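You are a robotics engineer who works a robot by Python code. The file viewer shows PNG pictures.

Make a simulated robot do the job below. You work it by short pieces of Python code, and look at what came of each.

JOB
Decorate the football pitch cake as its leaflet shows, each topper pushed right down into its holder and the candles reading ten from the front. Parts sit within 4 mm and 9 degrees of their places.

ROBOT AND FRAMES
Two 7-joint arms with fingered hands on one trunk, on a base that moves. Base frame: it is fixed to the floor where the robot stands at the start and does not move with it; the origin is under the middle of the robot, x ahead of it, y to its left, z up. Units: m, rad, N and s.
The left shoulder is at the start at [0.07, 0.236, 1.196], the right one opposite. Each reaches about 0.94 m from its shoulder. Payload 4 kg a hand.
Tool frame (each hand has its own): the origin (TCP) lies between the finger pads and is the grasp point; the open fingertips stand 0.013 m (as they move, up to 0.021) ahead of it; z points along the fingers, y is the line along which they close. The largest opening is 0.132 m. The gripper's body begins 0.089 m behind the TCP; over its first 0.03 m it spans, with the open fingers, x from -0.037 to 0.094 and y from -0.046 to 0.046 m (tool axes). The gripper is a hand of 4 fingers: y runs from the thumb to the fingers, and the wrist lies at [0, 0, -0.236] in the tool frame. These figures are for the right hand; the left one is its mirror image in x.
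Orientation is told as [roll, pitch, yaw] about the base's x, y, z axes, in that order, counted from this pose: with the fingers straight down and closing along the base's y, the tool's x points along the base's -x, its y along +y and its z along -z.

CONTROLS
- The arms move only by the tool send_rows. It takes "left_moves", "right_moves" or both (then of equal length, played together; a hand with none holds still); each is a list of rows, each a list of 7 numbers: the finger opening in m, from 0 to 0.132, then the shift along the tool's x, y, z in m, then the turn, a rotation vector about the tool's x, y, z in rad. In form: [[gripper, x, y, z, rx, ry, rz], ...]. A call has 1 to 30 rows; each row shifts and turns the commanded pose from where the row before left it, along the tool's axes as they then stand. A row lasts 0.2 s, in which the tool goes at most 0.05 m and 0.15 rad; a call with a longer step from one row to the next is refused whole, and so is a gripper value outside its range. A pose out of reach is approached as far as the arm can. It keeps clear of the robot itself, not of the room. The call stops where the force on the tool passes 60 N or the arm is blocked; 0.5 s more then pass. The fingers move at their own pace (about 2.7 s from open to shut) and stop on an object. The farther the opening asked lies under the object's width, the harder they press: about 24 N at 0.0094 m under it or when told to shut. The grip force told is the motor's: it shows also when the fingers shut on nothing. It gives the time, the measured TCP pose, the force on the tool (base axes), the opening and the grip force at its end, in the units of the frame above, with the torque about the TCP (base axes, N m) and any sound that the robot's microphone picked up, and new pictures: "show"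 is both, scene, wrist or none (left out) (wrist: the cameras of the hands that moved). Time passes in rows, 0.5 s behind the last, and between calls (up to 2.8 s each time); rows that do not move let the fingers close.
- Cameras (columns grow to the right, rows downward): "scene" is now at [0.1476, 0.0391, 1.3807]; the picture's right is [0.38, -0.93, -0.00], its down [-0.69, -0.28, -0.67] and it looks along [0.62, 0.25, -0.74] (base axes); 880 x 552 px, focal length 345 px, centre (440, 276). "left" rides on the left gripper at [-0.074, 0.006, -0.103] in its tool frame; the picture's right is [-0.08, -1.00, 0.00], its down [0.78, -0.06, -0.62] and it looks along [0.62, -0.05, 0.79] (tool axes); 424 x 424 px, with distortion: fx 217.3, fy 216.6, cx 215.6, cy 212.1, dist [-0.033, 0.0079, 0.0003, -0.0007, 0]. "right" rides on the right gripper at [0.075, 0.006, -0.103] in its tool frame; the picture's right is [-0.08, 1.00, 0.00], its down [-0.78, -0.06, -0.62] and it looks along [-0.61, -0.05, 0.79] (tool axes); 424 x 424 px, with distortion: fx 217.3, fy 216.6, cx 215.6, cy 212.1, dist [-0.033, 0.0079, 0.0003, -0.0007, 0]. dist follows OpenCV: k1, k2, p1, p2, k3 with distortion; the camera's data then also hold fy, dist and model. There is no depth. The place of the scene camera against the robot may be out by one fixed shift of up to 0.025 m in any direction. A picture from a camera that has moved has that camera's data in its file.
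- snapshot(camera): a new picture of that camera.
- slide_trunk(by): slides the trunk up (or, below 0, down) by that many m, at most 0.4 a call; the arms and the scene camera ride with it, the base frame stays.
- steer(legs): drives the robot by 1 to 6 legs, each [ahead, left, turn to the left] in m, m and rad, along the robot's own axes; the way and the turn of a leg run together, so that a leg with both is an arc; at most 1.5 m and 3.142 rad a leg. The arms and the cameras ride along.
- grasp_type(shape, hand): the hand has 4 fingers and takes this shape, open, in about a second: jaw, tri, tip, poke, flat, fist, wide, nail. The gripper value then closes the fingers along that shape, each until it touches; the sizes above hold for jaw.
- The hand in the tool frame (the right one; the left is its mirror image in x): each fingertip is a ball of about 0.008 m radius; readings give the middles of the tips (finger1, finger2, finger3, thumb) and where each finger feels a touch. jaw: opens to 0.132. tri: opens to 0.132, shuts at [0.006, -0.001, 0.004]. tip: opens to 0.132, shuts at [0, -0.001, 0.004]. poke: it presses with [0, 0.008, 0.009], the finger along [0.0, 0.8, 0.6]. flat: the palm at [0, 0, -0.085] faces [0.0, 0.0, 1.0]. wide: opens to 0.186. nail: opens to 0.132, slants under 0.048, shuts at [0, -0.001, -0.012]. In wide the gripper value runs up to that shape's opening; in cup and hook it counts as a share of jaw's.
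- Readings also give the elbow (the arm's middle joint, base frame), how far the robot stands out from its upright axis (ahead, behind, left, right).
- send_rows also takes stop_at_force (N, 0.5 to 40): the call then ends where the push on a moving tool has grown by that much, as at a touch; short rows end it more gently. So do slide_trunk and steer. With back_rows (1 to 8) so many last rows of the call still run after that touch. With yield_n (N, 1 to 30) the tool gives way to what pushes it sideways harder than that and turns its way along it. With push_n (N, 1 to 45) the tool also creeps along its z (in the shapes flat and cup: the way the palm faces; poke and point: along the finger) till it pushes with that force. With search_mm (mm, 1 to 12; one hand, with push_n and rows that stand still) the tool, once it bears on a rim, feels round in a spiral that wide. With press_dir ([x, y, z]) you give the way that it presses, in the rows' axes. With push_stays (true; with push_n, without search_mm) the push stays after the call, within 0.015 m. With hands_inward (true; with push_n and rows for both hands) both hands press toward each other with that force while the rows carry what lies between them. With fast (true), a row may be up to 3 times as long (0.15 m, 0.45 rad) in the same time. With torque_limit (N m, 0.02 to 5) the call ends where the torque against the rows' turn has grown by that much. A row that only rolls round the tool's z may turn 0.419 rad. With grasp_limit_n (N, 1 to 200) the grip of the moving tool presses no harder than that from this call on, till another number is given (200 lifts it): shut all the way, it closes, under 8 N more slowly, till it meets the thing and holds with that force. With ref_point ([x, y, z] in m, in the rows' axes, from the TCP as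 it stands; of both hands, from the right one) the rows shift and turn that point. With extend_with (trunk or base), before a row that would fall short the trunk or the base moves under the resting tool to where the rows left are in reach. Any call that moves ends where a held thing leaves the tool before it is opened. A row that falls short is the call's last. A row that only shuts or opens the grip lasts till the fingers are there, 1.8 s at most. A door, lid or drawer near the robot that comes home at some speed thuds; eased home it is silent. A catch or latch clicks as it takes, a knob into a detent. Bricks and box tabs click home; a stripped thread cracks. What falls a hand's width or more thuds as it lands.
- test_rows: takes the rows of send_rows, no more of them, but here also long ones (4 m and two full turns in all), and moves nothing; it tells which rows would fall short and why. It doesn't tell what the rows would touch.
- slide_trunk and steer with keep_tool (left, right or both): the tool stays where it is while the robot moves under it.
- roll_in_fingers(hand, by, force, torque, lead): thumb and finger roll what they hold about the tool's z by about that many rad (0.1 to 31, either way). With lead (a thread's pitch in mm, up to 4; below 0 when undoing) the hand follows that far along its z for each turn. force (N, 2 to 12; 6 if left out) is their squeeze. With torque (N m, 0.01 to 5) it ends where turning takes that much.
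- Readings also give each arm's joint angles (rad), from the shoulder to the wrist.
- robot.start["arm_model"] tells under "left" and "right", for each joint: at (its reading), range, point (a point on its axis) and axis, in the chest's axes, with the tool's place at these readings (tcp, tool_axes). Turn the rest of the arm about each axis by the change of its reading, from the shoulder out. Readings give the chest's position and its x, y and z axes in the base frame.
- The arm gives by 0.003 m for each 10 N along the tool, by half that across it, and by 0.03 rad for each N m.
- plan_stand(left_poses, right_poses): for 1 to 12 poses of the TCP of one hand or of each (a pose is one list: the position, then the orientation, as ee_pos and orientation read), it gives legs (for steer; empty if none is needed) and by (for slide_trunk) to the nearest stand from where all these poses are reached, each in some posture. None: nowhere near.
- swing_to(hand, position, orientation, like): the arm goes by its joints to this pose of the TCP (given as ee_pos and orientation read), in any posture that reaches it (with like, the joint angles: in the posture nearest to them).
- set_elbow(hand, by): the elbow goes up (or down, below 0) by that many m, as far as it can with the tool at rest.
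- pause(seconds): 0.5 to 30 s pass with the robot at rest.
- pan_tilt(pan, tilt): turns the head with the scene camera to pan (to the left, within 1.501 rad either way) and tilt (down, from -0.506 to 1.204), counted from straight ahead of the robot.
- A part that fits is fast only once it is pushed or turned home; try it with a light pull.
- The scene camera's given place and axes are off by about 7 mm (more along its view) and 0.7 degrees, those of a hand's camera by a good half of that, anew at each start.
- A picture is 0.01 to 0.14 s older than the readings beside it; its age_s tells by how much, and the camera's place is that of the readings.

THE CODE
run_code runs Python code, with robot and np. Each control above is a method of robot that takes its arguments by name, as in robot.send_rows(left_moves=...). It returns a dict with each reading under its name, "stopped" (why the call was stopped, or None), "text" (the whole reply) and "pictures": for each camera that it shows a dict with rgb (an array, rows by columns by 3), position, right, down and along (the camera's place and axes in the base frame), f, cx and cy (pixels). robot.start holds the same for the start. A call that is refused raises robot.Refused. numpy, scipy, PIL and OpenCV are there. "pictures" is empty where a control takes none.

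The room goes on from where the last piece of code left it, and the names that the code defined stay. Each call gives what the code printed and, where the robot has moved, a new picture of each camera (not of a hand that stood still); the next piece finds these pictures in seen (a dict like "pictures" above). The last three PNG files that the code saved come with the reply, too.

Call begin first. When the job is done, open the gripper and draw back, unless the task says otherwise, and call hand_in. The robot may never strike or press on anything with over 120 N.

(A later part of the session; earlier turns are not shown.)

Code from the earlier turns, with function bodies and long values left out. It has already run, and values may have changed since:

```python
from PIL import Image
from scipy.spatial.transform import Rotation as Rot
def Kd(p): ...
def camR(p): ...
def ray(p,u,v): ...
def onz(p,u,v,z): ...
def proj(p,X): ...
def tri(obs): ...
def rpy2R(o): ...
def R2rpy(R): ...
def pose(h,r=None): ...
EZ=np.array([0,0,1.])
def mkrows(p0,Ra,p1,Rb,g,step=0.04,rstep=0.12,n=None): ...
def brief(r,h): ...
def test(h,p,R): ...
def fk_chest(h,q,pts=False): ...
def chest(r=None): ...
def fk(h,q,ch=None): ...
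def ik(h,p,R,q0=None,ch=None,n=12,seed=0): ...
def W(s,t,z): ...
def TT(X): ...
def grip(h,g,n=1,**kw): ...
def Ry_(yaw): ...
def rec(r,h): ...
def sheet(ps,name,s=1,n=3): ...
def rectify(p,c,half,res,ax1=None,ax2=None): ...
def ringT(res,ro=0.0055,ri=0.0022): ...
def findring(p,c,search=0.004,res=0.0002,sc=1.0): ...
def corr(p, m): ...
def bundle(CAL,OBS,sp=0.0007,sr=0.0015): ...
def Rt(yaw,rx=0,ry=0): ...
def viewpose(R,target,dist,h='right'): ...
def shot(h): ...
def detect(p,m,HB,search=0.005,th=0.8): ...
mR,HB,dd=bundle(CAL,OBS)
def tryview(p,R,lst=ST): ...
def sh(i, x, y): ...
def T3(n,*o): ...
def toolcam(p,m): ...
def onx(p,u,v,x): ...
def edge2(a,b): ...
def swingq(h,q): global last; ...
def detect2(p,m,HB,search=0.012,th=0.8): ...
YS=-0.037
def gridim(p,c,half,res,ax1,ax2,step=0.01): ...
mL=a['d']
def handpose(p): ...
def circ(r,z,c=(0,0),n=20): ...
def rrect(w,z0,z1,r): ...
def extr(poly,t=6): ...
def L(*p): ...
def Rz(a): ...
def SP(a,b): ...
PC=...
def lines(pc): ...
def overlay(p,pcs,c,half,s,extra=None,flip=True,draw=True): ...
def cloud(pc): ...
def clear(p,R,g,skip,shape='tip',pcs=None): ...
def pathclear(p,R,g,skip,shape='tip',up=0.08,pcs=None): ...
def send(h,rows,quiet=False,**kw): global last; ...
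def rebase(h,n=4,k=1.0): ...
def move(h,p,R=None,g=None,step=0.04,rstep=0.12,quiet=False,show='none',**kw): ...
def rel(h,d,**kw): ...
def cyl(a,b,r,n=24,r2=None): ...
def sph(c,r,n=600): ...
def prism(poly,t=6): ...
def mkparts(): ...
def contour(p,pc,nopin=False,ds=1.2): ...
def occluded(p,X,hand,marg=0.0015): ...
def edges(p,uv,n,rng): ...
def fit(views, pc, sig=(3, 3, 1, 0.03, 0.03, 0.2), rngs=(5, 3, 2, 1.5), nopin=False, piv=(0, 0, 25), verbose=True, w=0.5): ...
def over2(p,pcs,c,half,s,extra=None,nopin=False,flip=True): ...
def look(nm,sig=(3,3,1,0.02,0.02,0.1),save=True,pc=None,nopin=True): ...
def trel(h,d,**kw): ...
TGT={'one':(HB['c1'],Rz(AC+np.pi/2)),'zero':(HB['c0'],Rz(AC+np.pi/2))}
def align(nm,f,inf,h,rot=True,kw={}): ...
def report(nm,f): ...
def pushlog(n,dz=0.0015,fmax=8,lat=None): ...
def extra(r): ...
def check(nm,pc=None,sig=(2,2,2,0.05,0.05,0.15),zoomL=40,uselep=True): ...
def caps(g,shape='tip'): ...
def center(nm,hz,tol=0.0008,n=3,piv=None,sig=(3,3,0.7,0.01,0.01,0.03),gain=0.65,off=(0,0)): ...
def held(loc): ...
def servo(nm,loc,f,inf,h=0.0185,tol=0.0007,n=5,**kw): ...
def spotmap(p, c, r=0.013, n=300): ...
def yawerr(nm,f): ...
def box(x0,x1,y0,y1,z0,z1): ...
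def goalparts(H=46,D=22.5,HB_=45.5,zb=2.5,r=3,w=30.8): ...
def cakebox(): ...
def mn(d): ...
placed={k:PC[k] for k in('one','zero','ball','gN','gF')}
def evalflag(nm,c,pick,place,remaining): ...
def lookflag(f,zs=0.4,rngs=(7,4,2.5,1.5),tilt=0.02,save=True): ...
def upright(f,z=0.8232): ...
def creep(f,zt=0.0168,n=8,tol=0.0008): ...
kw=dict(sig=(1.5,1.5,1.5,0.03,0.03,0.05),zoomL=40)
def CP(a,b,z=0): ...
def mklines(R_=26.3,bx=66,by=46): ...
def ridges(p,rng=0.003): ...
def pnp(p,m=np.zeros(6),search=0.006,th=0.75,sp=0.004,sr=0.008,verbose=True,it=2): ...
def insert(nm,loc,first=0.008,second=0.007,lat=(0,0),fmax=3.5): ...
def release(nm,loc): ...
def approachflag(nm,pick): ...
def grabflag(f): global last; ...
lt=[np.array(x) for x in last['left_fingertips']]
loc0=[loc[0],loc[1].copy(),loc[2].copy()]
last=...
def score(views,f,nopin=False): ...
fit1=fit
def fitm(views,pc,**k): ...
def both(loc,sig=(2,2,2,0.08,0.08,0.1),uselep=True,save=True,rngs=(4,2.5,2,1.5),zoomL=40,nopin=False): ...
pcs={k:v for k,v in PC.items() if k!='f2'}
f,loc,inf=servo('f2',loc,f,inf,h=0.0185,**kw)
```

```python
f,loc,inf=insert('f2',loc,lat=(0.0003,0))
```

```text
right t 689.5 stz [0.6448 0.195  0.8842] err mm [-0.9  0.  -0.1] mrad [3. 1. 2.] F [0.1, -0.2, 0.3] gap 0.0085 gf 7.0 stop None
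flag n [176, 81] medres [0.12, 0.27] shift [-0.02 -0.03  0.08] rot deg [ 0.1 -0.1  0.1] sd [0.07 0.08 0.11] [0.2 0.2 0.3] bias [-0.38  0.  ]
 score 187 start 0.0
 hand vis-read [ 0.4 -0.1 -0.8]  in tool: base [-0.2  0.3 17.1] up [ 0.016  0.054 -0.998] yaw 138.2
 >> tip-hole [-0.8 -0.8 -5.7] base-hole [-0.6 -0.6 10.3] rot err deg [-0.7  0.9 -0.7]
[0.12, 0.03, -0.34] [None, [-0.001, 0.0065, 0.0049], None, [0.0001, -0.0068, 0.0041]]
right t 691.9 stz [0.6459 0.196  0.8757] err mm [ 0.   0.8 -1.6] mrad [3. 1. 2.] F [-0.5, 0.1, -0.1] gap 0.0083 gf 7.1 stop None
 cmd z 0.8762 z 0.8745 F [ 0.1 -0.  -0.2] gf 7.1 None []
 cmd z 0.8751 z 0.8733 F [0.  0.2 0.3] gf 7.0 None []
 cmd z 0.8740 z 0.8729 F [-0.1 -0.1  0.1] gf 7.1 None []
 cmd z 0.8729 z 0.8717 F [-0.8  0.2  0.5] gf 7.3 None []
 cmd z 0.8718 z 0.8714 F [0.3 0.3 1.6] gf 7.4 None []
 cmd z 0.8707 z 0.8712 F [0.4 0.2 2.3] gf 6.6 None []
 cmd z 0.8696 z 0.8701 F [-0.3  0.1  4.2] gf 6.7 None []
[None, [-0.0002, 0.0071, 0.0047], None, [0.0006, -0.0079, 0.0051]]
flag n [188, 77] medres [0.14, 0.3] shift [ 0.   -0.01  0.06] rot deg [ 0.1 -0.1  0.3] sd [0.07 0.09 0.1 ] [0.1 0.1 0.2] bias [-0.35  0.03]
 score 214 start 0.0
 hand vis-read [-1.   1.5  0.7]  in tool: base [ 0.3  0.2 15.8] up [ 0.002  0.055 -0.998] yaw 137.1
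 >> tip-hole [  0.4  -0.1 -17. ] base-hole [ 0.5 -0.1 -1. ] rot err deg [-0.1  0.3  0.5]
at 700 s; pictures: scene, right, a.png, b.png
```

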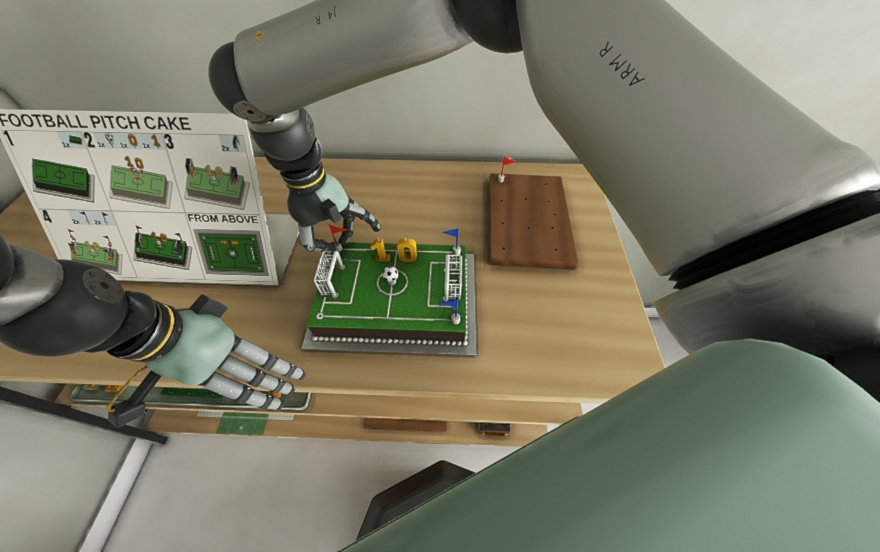

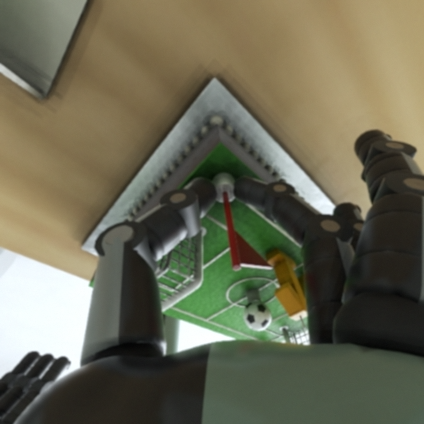

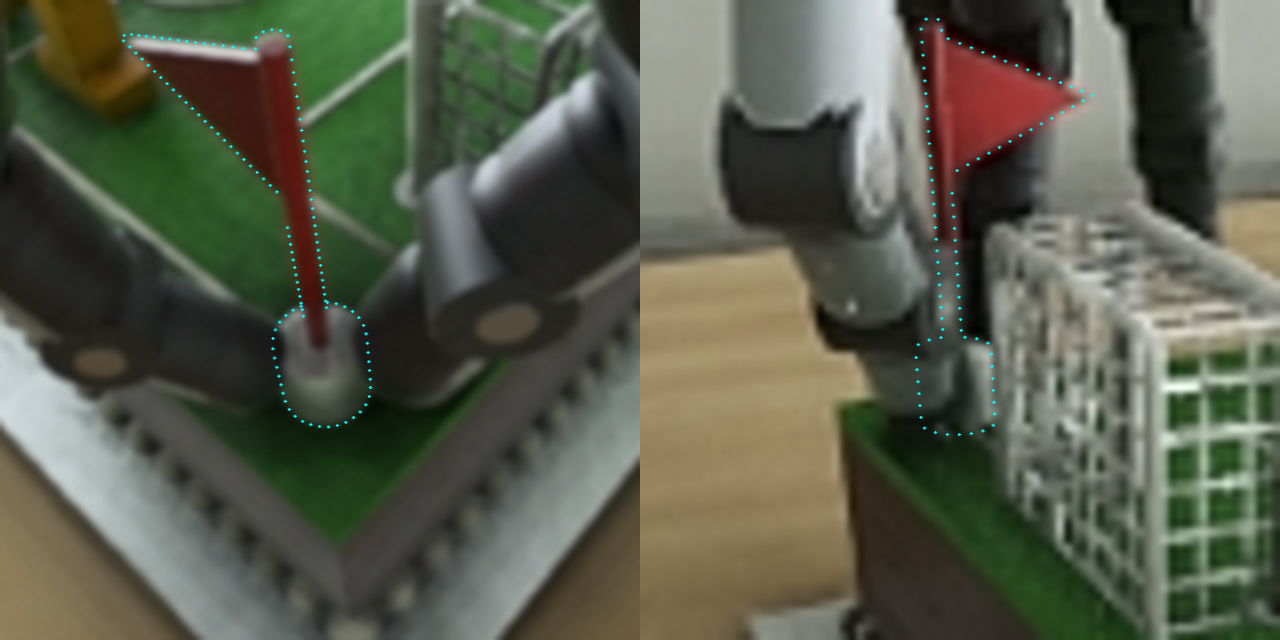

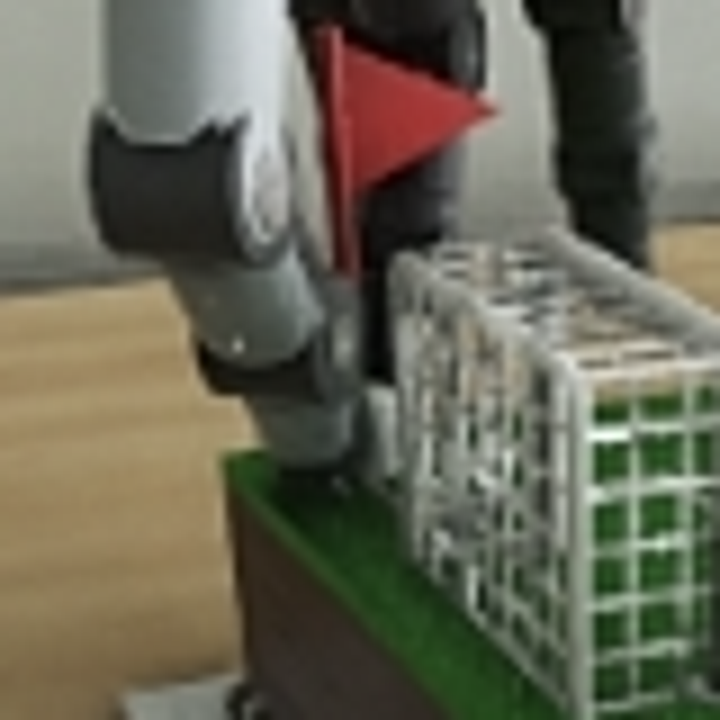

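```python
f=release('f2',loc);placed['f2']=PC['f2']
r=rel('right',[0,0,0.05],step=0.01)
```

```text
cmd z 0.8707 z 0.8704 F [0.4 1.  3.1] gf 7.2 None []
 cmd z 0.8718 z 0.8718 F [ 0.1 -0.2  1. ] gf 6.8 None []
 cmd z 0.8729 z 0.8723 F [-0.1  0.   0.1] gf 6.4 None []
right t 705.1 stz [0.6466 0.1948 0.8723] err mm [ 0.7 -0.4 -0.6] mrad [3. 1. 2.] F [-0.5, -0.5, 0.5] gap 0.0238 gf 0.1 stop None
flag n [229, 92] medres [0.19, 0.31] shift [ 0.01 -0.   -0.  ] rot deg [-0. -0. -0.] sd [0.07 0.08 0.1 ] [0.1 0.1 0.3] bias [-0.25 -0.01]
 score 232 start 0.0
 hand vis-read [-0.6  0.4 -0.1]  in tool: base [ 0.2  0.6 17.1] up [-0.004  0.054 -0.998] yaw 137.0
 >> tip-hole [  0.7  -0.3 -16.9] base-hole [ 0.7 -0.3 -0.9] rot err deg [ 0.1 -0.   0.5]
{'gF': 12.1, 'self': 4.1}
right t 707.9 stz [0.6455 0.1952 0.8916] err mm [-0.4  0.  -1.3] mrad [3. 1. 2.] F [0.1, -0.4, 0.3] gap 0.0238 gf 0.2 stop None
right t 710.2 stz [0.6456 0.1955 0.9529] err mm [-0.3  0.3  0. ] mrad [ 4. -1.  2.] F [1.1, 0.5, -0.3] gap 0.0238 gf 0.0 stop None
flag n [112, 118] medres [0.21, 0.14] shift [-0.11 -0.03 -0.56] rot deg [-0.7 -0.2 -0.7] sd [0.1  0.08 0.12] [0.2 0.2 0.6] bias [ 0.29 -0.15]
 >> tip-hole [  0.7  -0.8 -17.4] base-hole [ 0.7 -0.7 -1.4] rot err deg [-0.6 -0.2 -0.2]
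right t 712.1 stz [0.6469 0.1948 1.0034] err mm [ 1.  -0.4  0.5] mrad [3. 1. 2.] F [0.3, -0.4, 0.3] gap 0.0238 gf 0.0 stop None
at 712 s; pictures: scene, right, a.png
```

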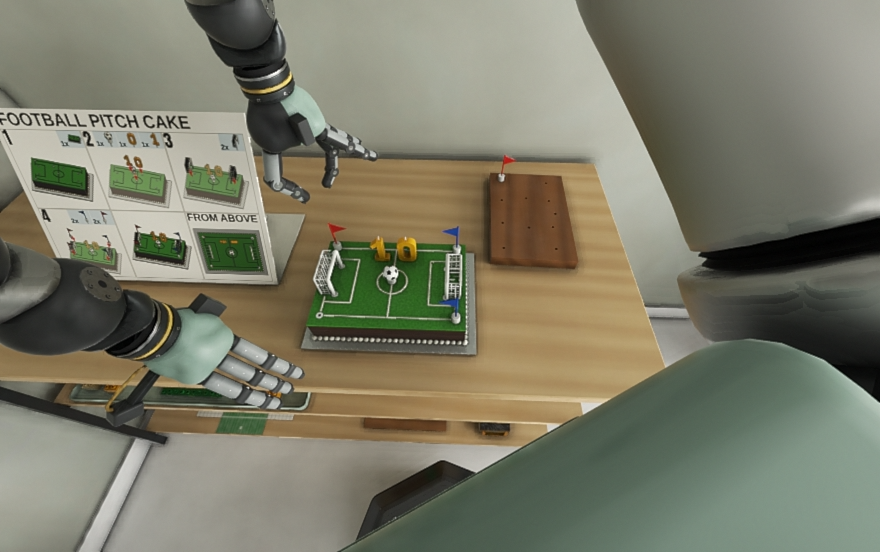

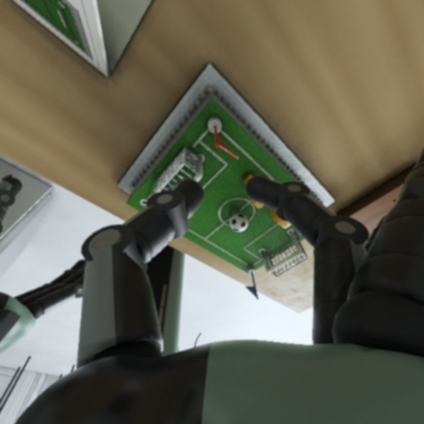

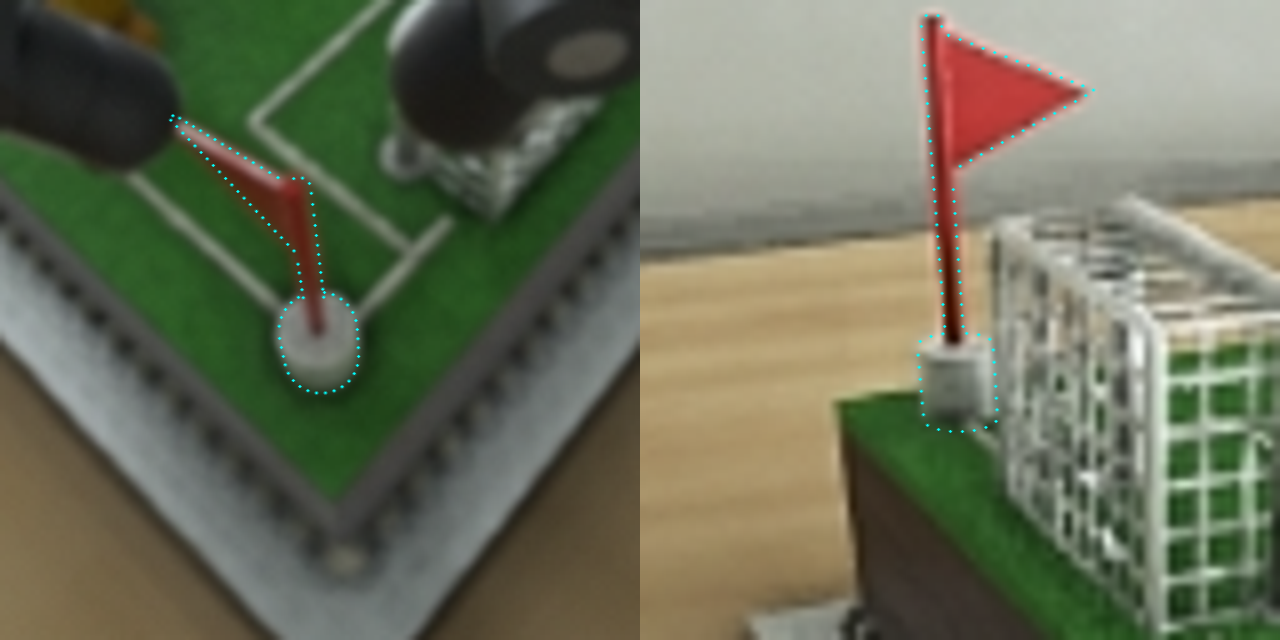

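```python
pn=W(0.46,0.375,0.895);Rn=Rt(1.72,0,0.25)
print([TT(pn+Rn@x).round(3) for x in lt],'cam',TT(pn+Rn@np.array([-0.074,0.006,-0.103])).round(3),'wrist',TT(pn+Rn@np.array([0,0,-0.236])).round(3))
test('left',pn,Rn)
mid=W(0.70,0.03,1.01)
test('right',mid,Ry_(np.radians(135)))
evalflag('f4','NL',44,44,['f4'])
print(last['left_joint angles'],last['right_joint angles'])
```

```text
[array([0.384, 0.385, 0.885]), array([0.387, 0.363, 0.891]), array([0.391, 0.341, 0.896]), array([0.535, 0.384, 0.891])] cam [0.44  0.47  0.976] wrist [0.451 0.433 1.124]
every row is in reach
left fingertips at the last pose, as now bent (base frame): [[0.216, 0.498, 0.884], [0.228, 0.479, 0.89], [0.239, 0.46, 0.895], [0.357, 0.555, 0.891]]
every row is in reach
right fingertips at the last pose, as now bent (base frame): [[0.621, 0.179, 1.022], [0.633, 0.263, 1.005], [0.58, 0.2, 1.02], [0.65, 0.302, 1.006]]
f4 NL 44 44 {'self': 4.3} {'gF': 5.6, 'self': 4.4} [array([ 0.67, -1.22, -0.05]), array([ 1.75, -1.08,  1.37])]
[1.955, 0.747, -2.018, 2.323, -1.04, -0.038, 0.501] [2.126, 0.07, -2.133, 1.328, -1.257, 0.625, -2.295]
at 712 s; pictures: scene
```

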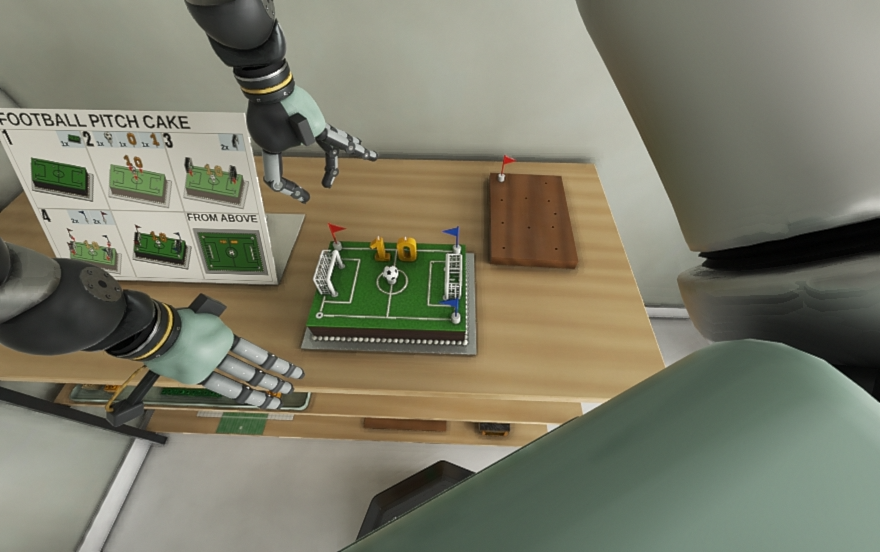

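```python
r=move('right',mid,Ry_(np.radians(135)),step=0.03)
r=move('right',W(0.82,-0.12,1.0),Ry_(YS+np.radians(44)),step=0.03)
print(last['right_joint angles'])
r=move('left',pn,Rn,step=0.015,rstep=0.08,stop_at_force=4)
test('right',PC['f4'][1]+0.16*EZ,Ry_(YS+np.radians(44)))
test('right',PC['f4'][1]+0.017*EZ,Ry_(YS+np.radians(44)))
```

```text
right t 715.9 stz [0.7006 0.0294 1.0078] err mm [ 0.6 -0.6 -2.2] mrad [ 4.  4. -0.] F [0.0, 0.6, 0.8] gap 0.0238 gf 0.1 stop None
right t 719.3 stz [ 0.8215 -0.1213  1.    ] err mm [ 1.5 -1.3  0. ] mrad [2. 3. 3.] F [-0.3, 0.3, 0.4] gap 0.0238 gf 0.1 stop None
[2.154, 0.712, -2.297, 1.258, -1.401, 0.506, 0.18]
left t 724.6 stz [0.4605 0.3737 0.8939] err mm [ 0.5 -1.3 -1.1] mrad [ 0.  4. -1.] F [-0.3, 0.7, 0.4] gap 0.132 gf 0.0 stop None
every row is in reach
right fingertips at the last pose, as now bent (base frame): [[0.78, 0.225, 0.995], [0.863, 0.209, 0.978], [0.802, 0.265, 0.993], [0.901, 0.19, 0.979]]
every row is in reach
right fingertips at the last pose, as now bent (base frame): [[0.78, 0.225, 0.852], [0.864, 0.209, 0.835], [0.803, 0.265, 0.85], [0.901, 0.19, 0.836]]
at 725 s; pictures: scene, right, left
```

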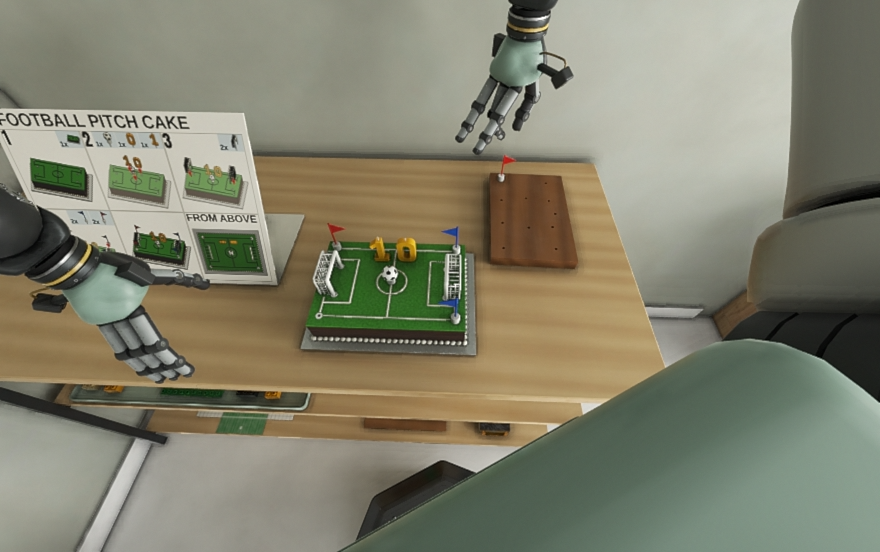

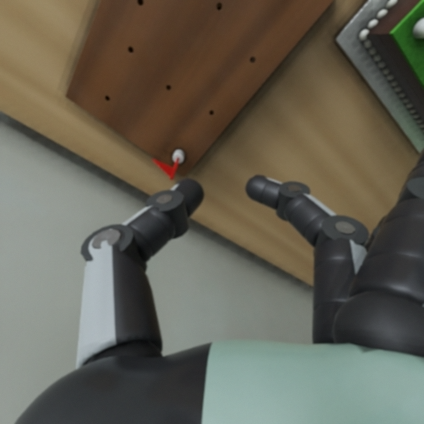

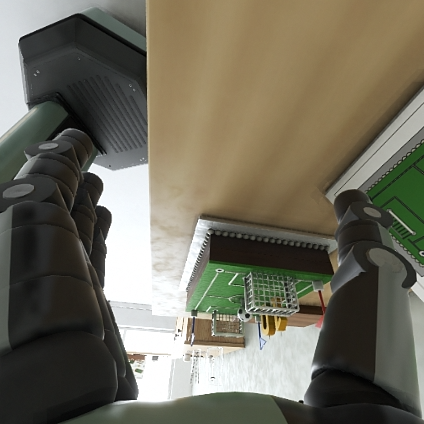

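```python
r=move('right',PC['f4'][1]+0.16*EZ,Ry_(YS+np.radians(44)),step=0.01,stop_at_force=4)
if not r['stopped']:
    f,loc,p=approachflag('f4',44)
```

```text
right t 728.7 stz [ 0.8947 -0.1345  0.984 ] err mm [1.2 0.4 1. ] mrad [2. 3. 3.] F [-1.0, 0.2, -0.2] gap 0.0238 gf 0.1 stop None
right t 729.0 stz [ 0.8947 -0.1347  0.9839] err mm [1.2 0.2 0.9] mrad [2. 3. 3.] F [0.6, 0.5, 0.3] gap 0.0238 gf 0.0 stop None
right t 731.2 stz [ 0.8964 -0.1339  0.9163] err mm [ 2.9  1.  -0.7] mrad [2. 3. 3.] F [-0.1, -0.4, 0.6] gap 0.0238 gf 0.0 stop None
[1.874, 0.529, -2.419, 0.764, -1.253, 0.675, -0.019] 0.0238
 z 0.9162 in tool: base mm [ 2.   0.9 93.2] up [ 0.013  0.001 -1.   ] yaw -46.4 F [0.08, 0.41, -0.08] touch None
right t 732.5 stz [ 0.8937 -0.1351  0.9133] err mm [-0.6 -0.5  0.1] mrad [-0. -1.  0.] F [-0.1, -0.1, -0.4] gap 0.0238 gf 0.1 stop None
right t 735.8 stz [ 0.8939 -0.135   0.8468] err mm [-0.3 -0.6 -1.2] mrad [ 1. -0. -0.] F [0.5, 0.0, -0.4] gap 0.0238 gf 0.1 stop None
 z 0.8466 in tool: base mm [-1.  -0.3 23.6] up [ 0.013  0.007 -1.   ] yaw -46.7 F [0.2, 0.19, -0.06] touch None
right t 737.7 stz [ 0.8953 -0.134   0.8434] err mm [0.8 0.2 0. ] mrad [ 1. -0. -0.] F [0.4, -0.9, 0.5] gap 0.0238 gf 0.1 stop None
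 z 0.8432 in tool: base mm [ 0.2  0.1 20.2] up [ 0.01   0.007 -1.   ] yaw -46.5 F [-0.1, -0.42, 0.11] touch None
 z 0.8406 in tool: base mm [ 0.2  1.3 17.9] up [ 0.013  0.007 -1.   ] yaw -46.6 F [0.14, 0.01, 0.28] touch None
 z 0.8412 in tool: base mm [ 0.3 -0.1 18.2] up [ 0.011  0.004 -1.   ] yaw -46.7 F [-0.16, -0.04, 0.03] touch None
 z 0.8404 in tool: base mm [ 0.6 -0.7 17.5] up [ 0.011  0.006 -1.   ] yaw -46.6 F [-0.06, -0.1, 0.16] touch None
 z 0.8406 in tool: base mm [ 0.2  1.3 17.5] up [ 0.007  0.005 -1.   ] yaw -46.4 F [0.12, -0.04, 0.27] touch None
 z 0.8402 in tool: base mm [ 0.5  1.1 17.3] up [ 0.007  0.006 -1.   ] yaw -46.6 F [0.32, 0.08, 0.07] touch None
 z 0.8401 in tool: base mm [ 0.9  0.7 17.2] up [ 0.007  0.006 -1.   ] yaw -46.5 F [-0.19, 0.1, -0.1] touch None
 z 0.8387 in tool: base mm [-1.8 -0.4 15.9] up [ 0.007  0.004 -1.   ] yaw -46.3 F [-0.08, -0.21, 0.15] touch None
at 746 s; pictures: scene, right, a.png
```

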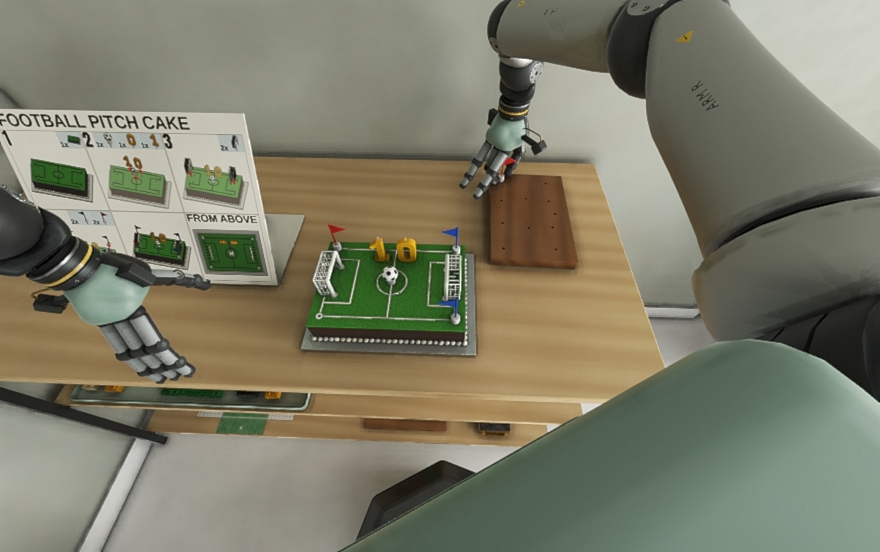

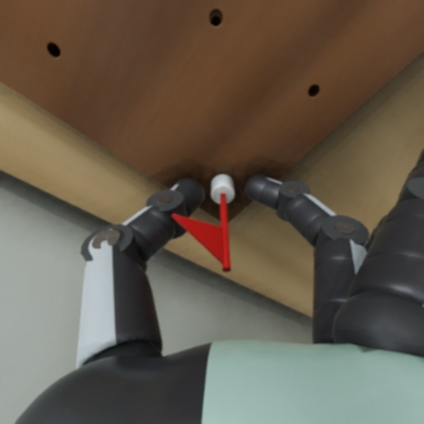

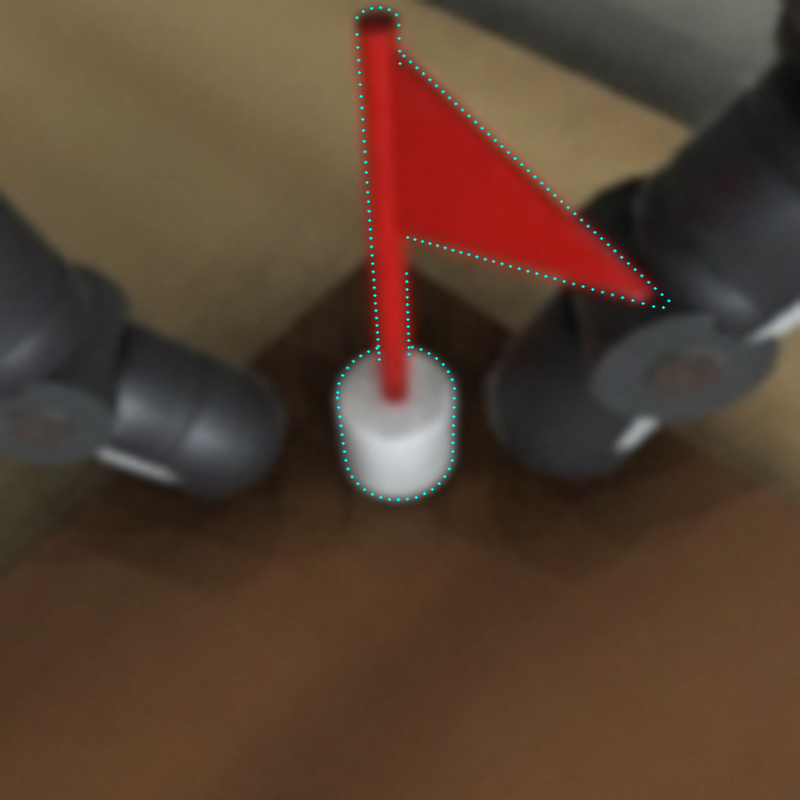

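```python
trel('right',[-0.0007,0,-0.0011],step=0.0005)
for i in range(7):
    f,loc,p=lookflag(upright(f));e=loc[1]-[0,0,0.0171]
    ok=abs(e[0])<0.0008 and abs(e[1])<0.0013 and abs(e[2])<0.0008
    if ok: break
    trel('right',np.clip(e*0.45,-0.001,0.001),step=0.0005,quiet=True)
if ok: f,loc,p=grabflag(f)
```

```text
right t 747.3 stz [ 0.8929 -0.1349  0.8398] err mm [ 0.1 -1.5 -1.1] mrad [-1.  0.  1.] F [-0.3, 0.5, 0.5] gap 0.0238 gf 0.1 stop None
 z 0.8397 in tool: base mm [-0.9  0.9 17.1] up [ 0.014  0.005 -1.   ] yaw -46.7 F [0.48, 0.06, -0.06] touch None
 z 0.8399 in tool: base mm [-0.4 -1.2 17.1] up [ 0.016  0.006 -1.   ] yaw -46.8 F [-0.15, -0.15, -0.14] touch None
right t 750.7 stz [ 0.8931 -0.1339  0.8407] err mm [ 0.4 -1.1 -0.2] mrad [-1.  0.  1.] F [0.0, -0.4, -0.4] gap 0.0098 gf 7.2 stop None
right t 751.7 stz [ 0.8931 -0.134   0.8408] err mm [ 0.3 -1.2 -0.1] mrad [-1.  0.  1.] F [-0.4, -0.2, 0.4] gap 0.0098 gf 6.5 stop None
[[0.0228, 0.0784, 0.0027], [-0.0001, 0.0117, 0.0047], [-0.0228, 0.08, 0.0014], [-0.0007, -0.0142, 0.0032]]
 z 0.8408 in tool: base mm [-0.8 -0.3 17.8] up [ 0.009  0.056 -0.998] yaw -46.2 F [-0.21, -0.33, -0.26] touch [None, [-0.0003, 0.0075, 0.0053], None, [-0.0004, -0.0073, 0.0043]]
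right t 753.4 stz [ 0.8923 -0.1327  0.8476] err mm [-0.5  0.1 -1.3] mrad [ 1. -1.  0.] F [0.0, -0.3, 1.0] gap 0.0098 gf 7.0 stop None
 z 0.8475 in tool: base mm [ 0.6 -0.7 17.7] up [ 0.004  0.053 -0.999] yaw -46.1 F [0.45, -0.24, 0.07] touch [None, [-0.0003, 0.0065, 0.0056], None, [-0.0002, -0.0068, 0.004]]
 z 0.8474 in tool: base mm [ 0.6 -0.7 17.8] up [ 0.003  0.054 -0.999] yaw -46.1 F [0.2, -0.24, -0.31] touch [None, [-0.0002, 0.0065, 0.0054], None, [0.0003, -0.0071, 0.0036]]
at 756 s; pictures: scene, right, a.png
```

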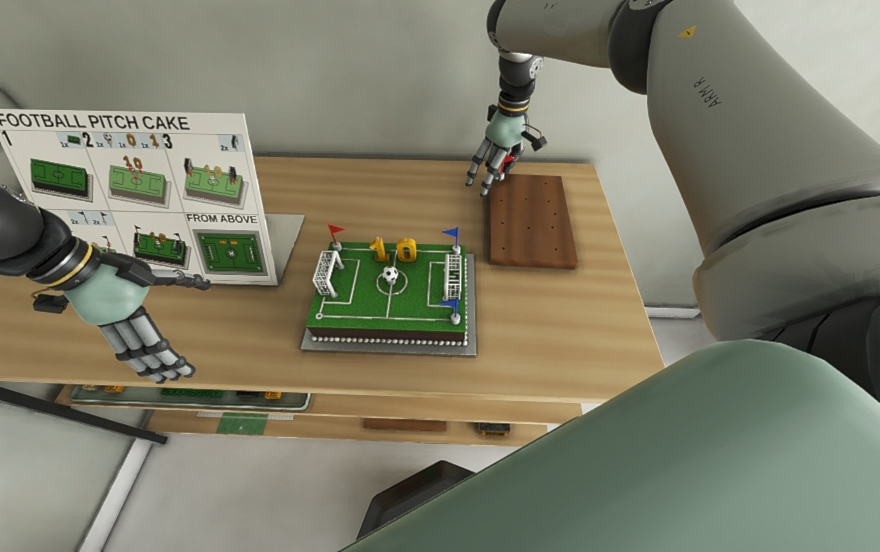

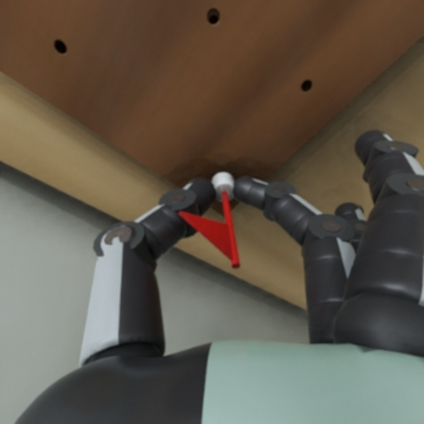

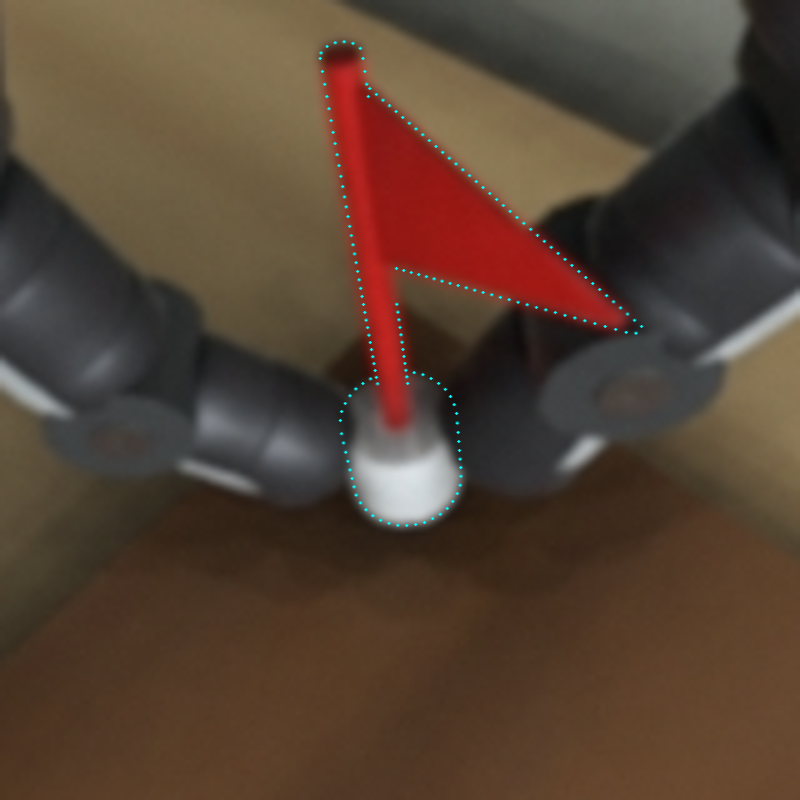

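```python
r=rel('right',[0,0,0.016],step=0.002)
f,loc,p=lookflag(held(loc),tilt=0.05)
r=rel('right',[0,0,0.04],step=0.008)
r=rel('right',W(-0.03,0,0.10),step=0.02)
last=robot.pause(seconds=0.6)
f,loc,p=lookflag(held(loc),tilt=0.05)
tb,tR=TGT['f4']
Rp=tR@loc[2].T
print(TT(tb),np.degrees(TT(Rot.from_matrix(Rp@Ry_(np.radians(44)).T).as_rotvec())).round(1))
pcs={k:v for k,v in PC.items() if k!='f4'};pcs['self']=['pen',tb,tR]
for g in (0.012,0.02,0.024): print(g,pathclear(tb-Rp@loc[1],Rp,g,[],pcs=pcs,up=0.075))
test('right',HB['NL']+0.145*EZ,Rp)
```

```text
right t 758.5 stz [ 0.894  -0.1335  0.8643] err mm [ 1.3 -0.7 -0.6] mrad [-0. -3.  0.] F [1.3, 0.7, 1.0] gap 0.0098 gf 6.9 stop None
 z 0.8641 in tool: base mm [ 1.7 -0.  17.3] up [ 0.003  0.053 -0.999] yaw -46.1 F [0.23, 0.23, 0.02] touch [None, [0.0005, 0.0068, 0.0041], None, [-0.0005, -0.0067, 0.0041]]
right t 760.6 stz [ 0.8926 -0.1341  0.9055] err mm [-0.2 -1.4  0.6] mrad [-2. -4. -0.] F [0.2, -0.5, 0.3] gap 0.0098 gf 6.7 stop None
right t 762.4 stz [ 0.8621 -0.1344  1.0042] err mm [-0.6 -1.6 -0.7] mrad [-2. -4. -0.] F [0.9, -0.4, -1.3] gap 0.0098 gf 7.1 stop None
 z 1.0039 in tool: base mm [ 0.  -0.1 17.4] up [ 0.01   0.053 -0.999] yaw -46.5 F [0.13, -0.01, -0.14] touch [None, [0.0005, 0.0074, 0.0051], None, [0.0004, -0.0072, 0.0042]]
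[0.5022 0.1951 0.8561] [ 1.8  2.5 -0.7]
0.012 {'gF': 5.6, 'self': 0.6}
0.02 {'gF': 5.6, 'self': 3.4}
0.024 {'gF': 5.6, 'self': 4.7}
every row is in reach
right fingertips at the last pose, as now bent (base frame): [[0.317, 0.379, 1.002], [0.386, 0.371, 0.996], [0.335, 0.421, 1.001], [0.409, 0.36, 0.997]]
at 763 s; pictures: scene, right, a.png
```

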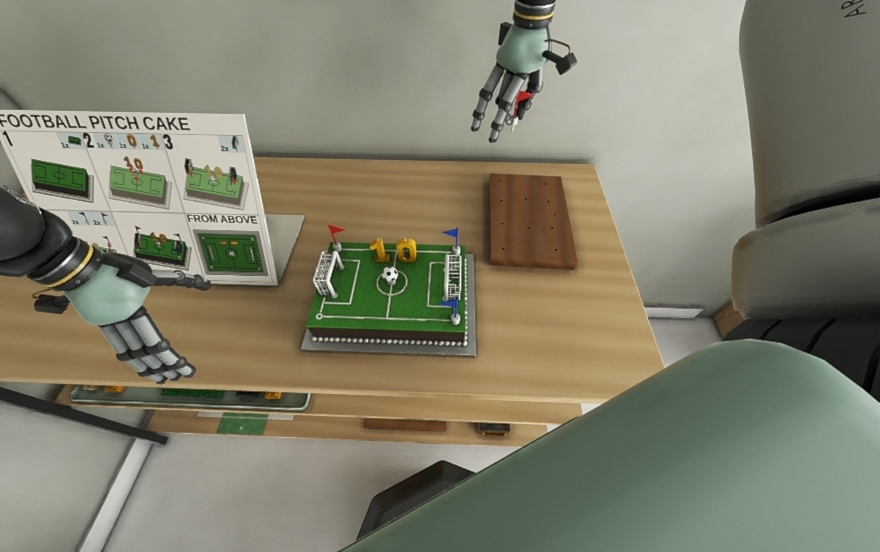

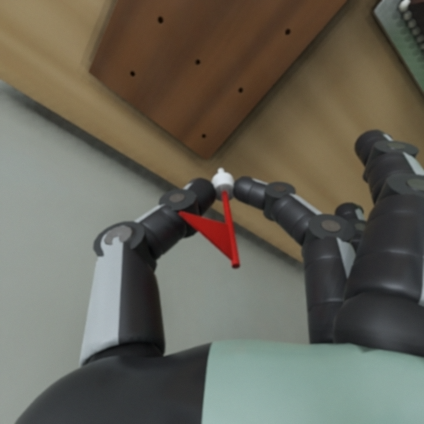

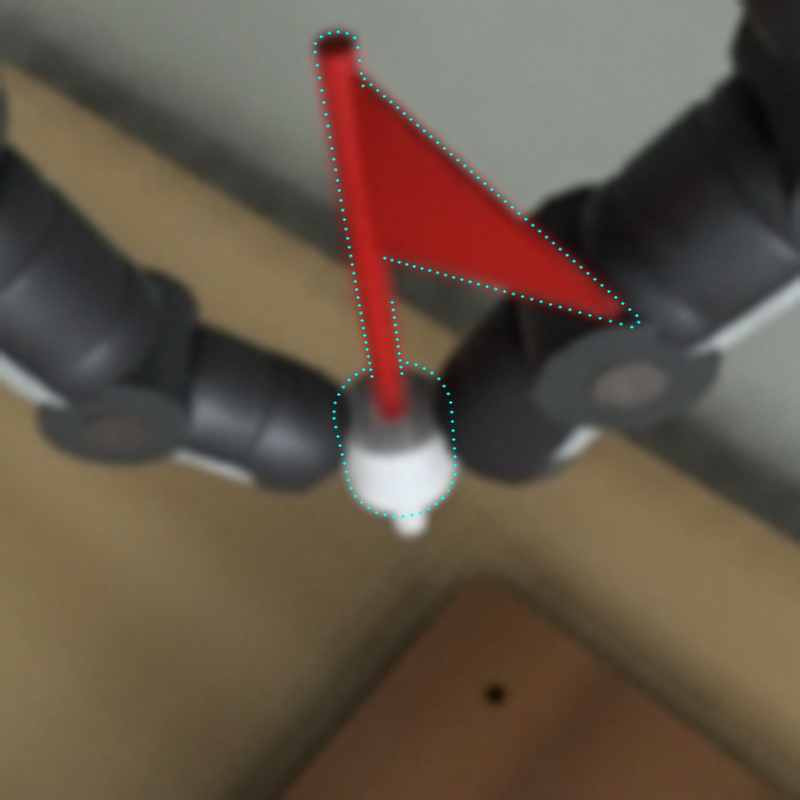

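```python
r=move('right',HB['NL']+0.148*EZ,Rp,step=0.025)
print(last['right_joint angles'],TT(np.array(last['right_elbow'])).round(3) if 'right_elbow' in last else '')
r=move('right',HB['NL']+0.092*EZ,step=0.01,stop_at_force=4)
rebase('right',2)
f,loc,inf=both(loc,**kw);report('f4',f)
```

```text
right t 767.9 stz [0.5002 0.1962 1.0044] err mm [-1.9  1.   0.3] mrad [-6. -4. -6.] F [-0.6, 0.8, -0.1] gap 0.0098 gf 7.3 stop None
[2.128, 0.168, -1.873, 1.772, -1.211, 0.513, 1.353] [ 0.546 -0.101  1.369]
right t 771.2 stz [0.5012 0.1951 0.9451] err mm [-1.  -0.1 -3. ] mrad [-3. -3. -4.] F [-0.1, 0.1, 0.1] gap 0.0087 gf 6.9 stop None
flag n [218, 95] medres [0.18, 0.26] shift [ 0.02  0.02 -0.04] rot deg [-0.  0. -0.] sd [0.06 0.08 0.15] [0.1 0.1 0.2] bias [-0.17 -0.26]
 score 228 start 0.0
 hand vis-read [1.4 0.4 0.4]  in tool: base [-0.5  0.3 17.6] up [ 0.006  0.075 -0.997] yaw -46.0
 >> tip-hole [ 0.2  0.9 56.1] base-hole [-0.   1.3 72.1] rot err deg [-1.4 -0.8 -0.8]
at 772 s; pictures: scene, right, a.png, b.png
```

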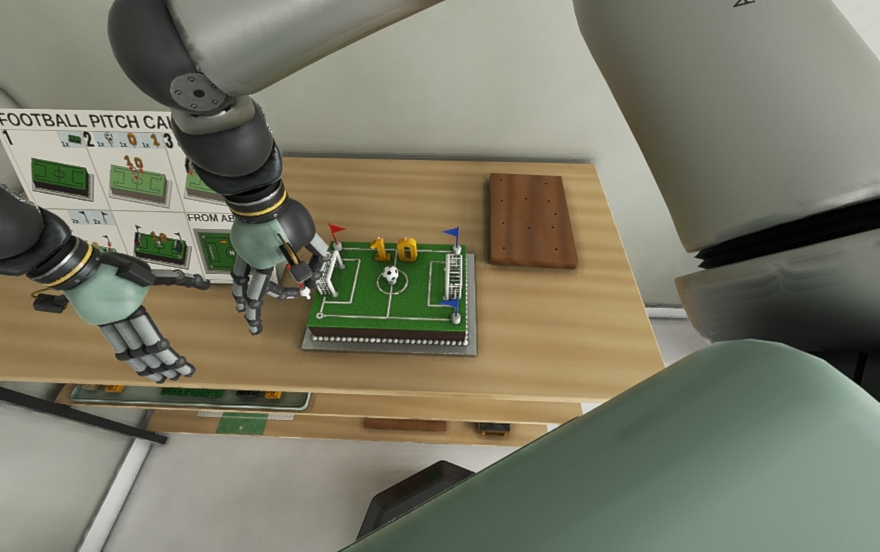

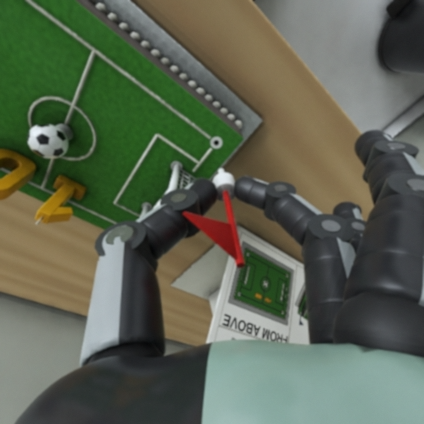

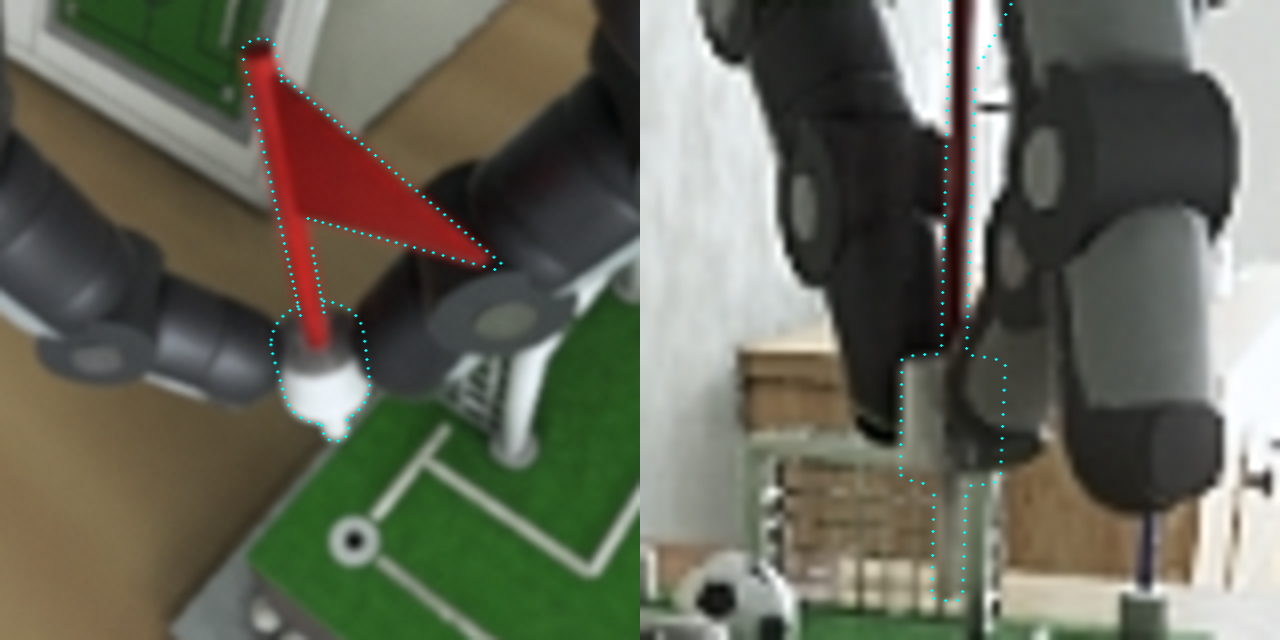

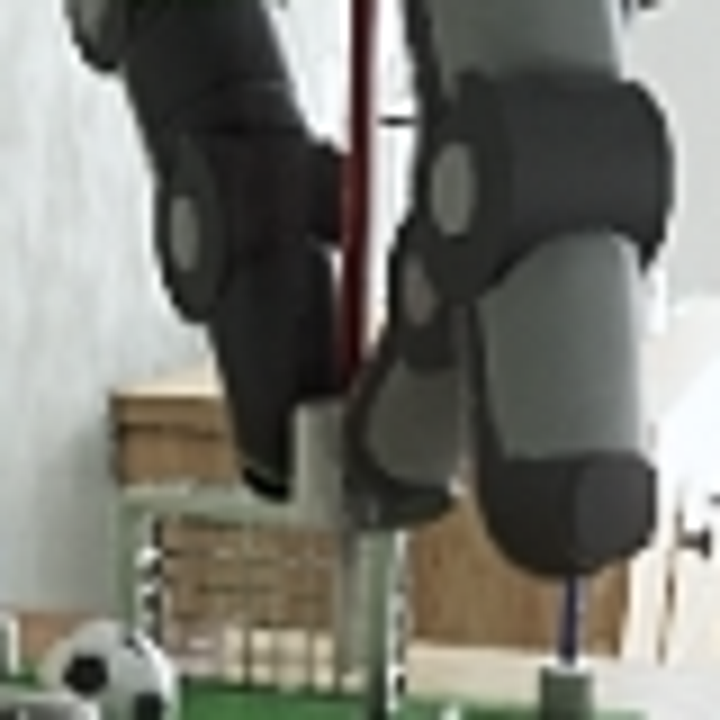

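```python
Rp=tR@loc[2].T
for g in (0.012,0.024): print(g,pathclear(tb-Rp@loc[1],Rp,g,[],pcs=pcs,up=0.075))
align('f4',f,inf,0.040,kw=dict(stop_at_force=2.5))
rebase('right',2)
f,loc,inf=both(loc,**kw);report('f4',f)
```

```text
0.012 {'gF': 6.0, 'self': 0.7}
0.024 {'gF': 5.9, 'self': 4.9}
 move by [  0.3  -1.7 -32.1] rot deg [1.4 0.8 0.8]
right t 773.9 stz [0.5019 0.1923 0.9133] err mm [ 0.9 -1.6 -1.3] mrad [2. 7. 4.] F [0.5, -0.1, -0.3] gap 0.0086 gf 7.3 stop None
flag n [215, 82] medres [0.2, 0.28] shift [ 0.02  0.01 -0.07] rot deg [-0.  0.  0.] sd [0.08 0.1  0.17] [0.2 0.1 0.2] bias [-0.08 -0.19]
 score 212 start 0.0
 hand vis-read [1.3 1.1 0.2]  in tool: base [-0.7  0.3 18. ] up [ 0.003  0.077 -0.997] yaw -45.9
 >> tip-hole [-0.1 -0.1 23.7] base-hole [-0.  -0.1 39.7] rot err deg [0.1 0.4 0.2]
at 774 s; pictures: scene, right, a.png, b.png
```

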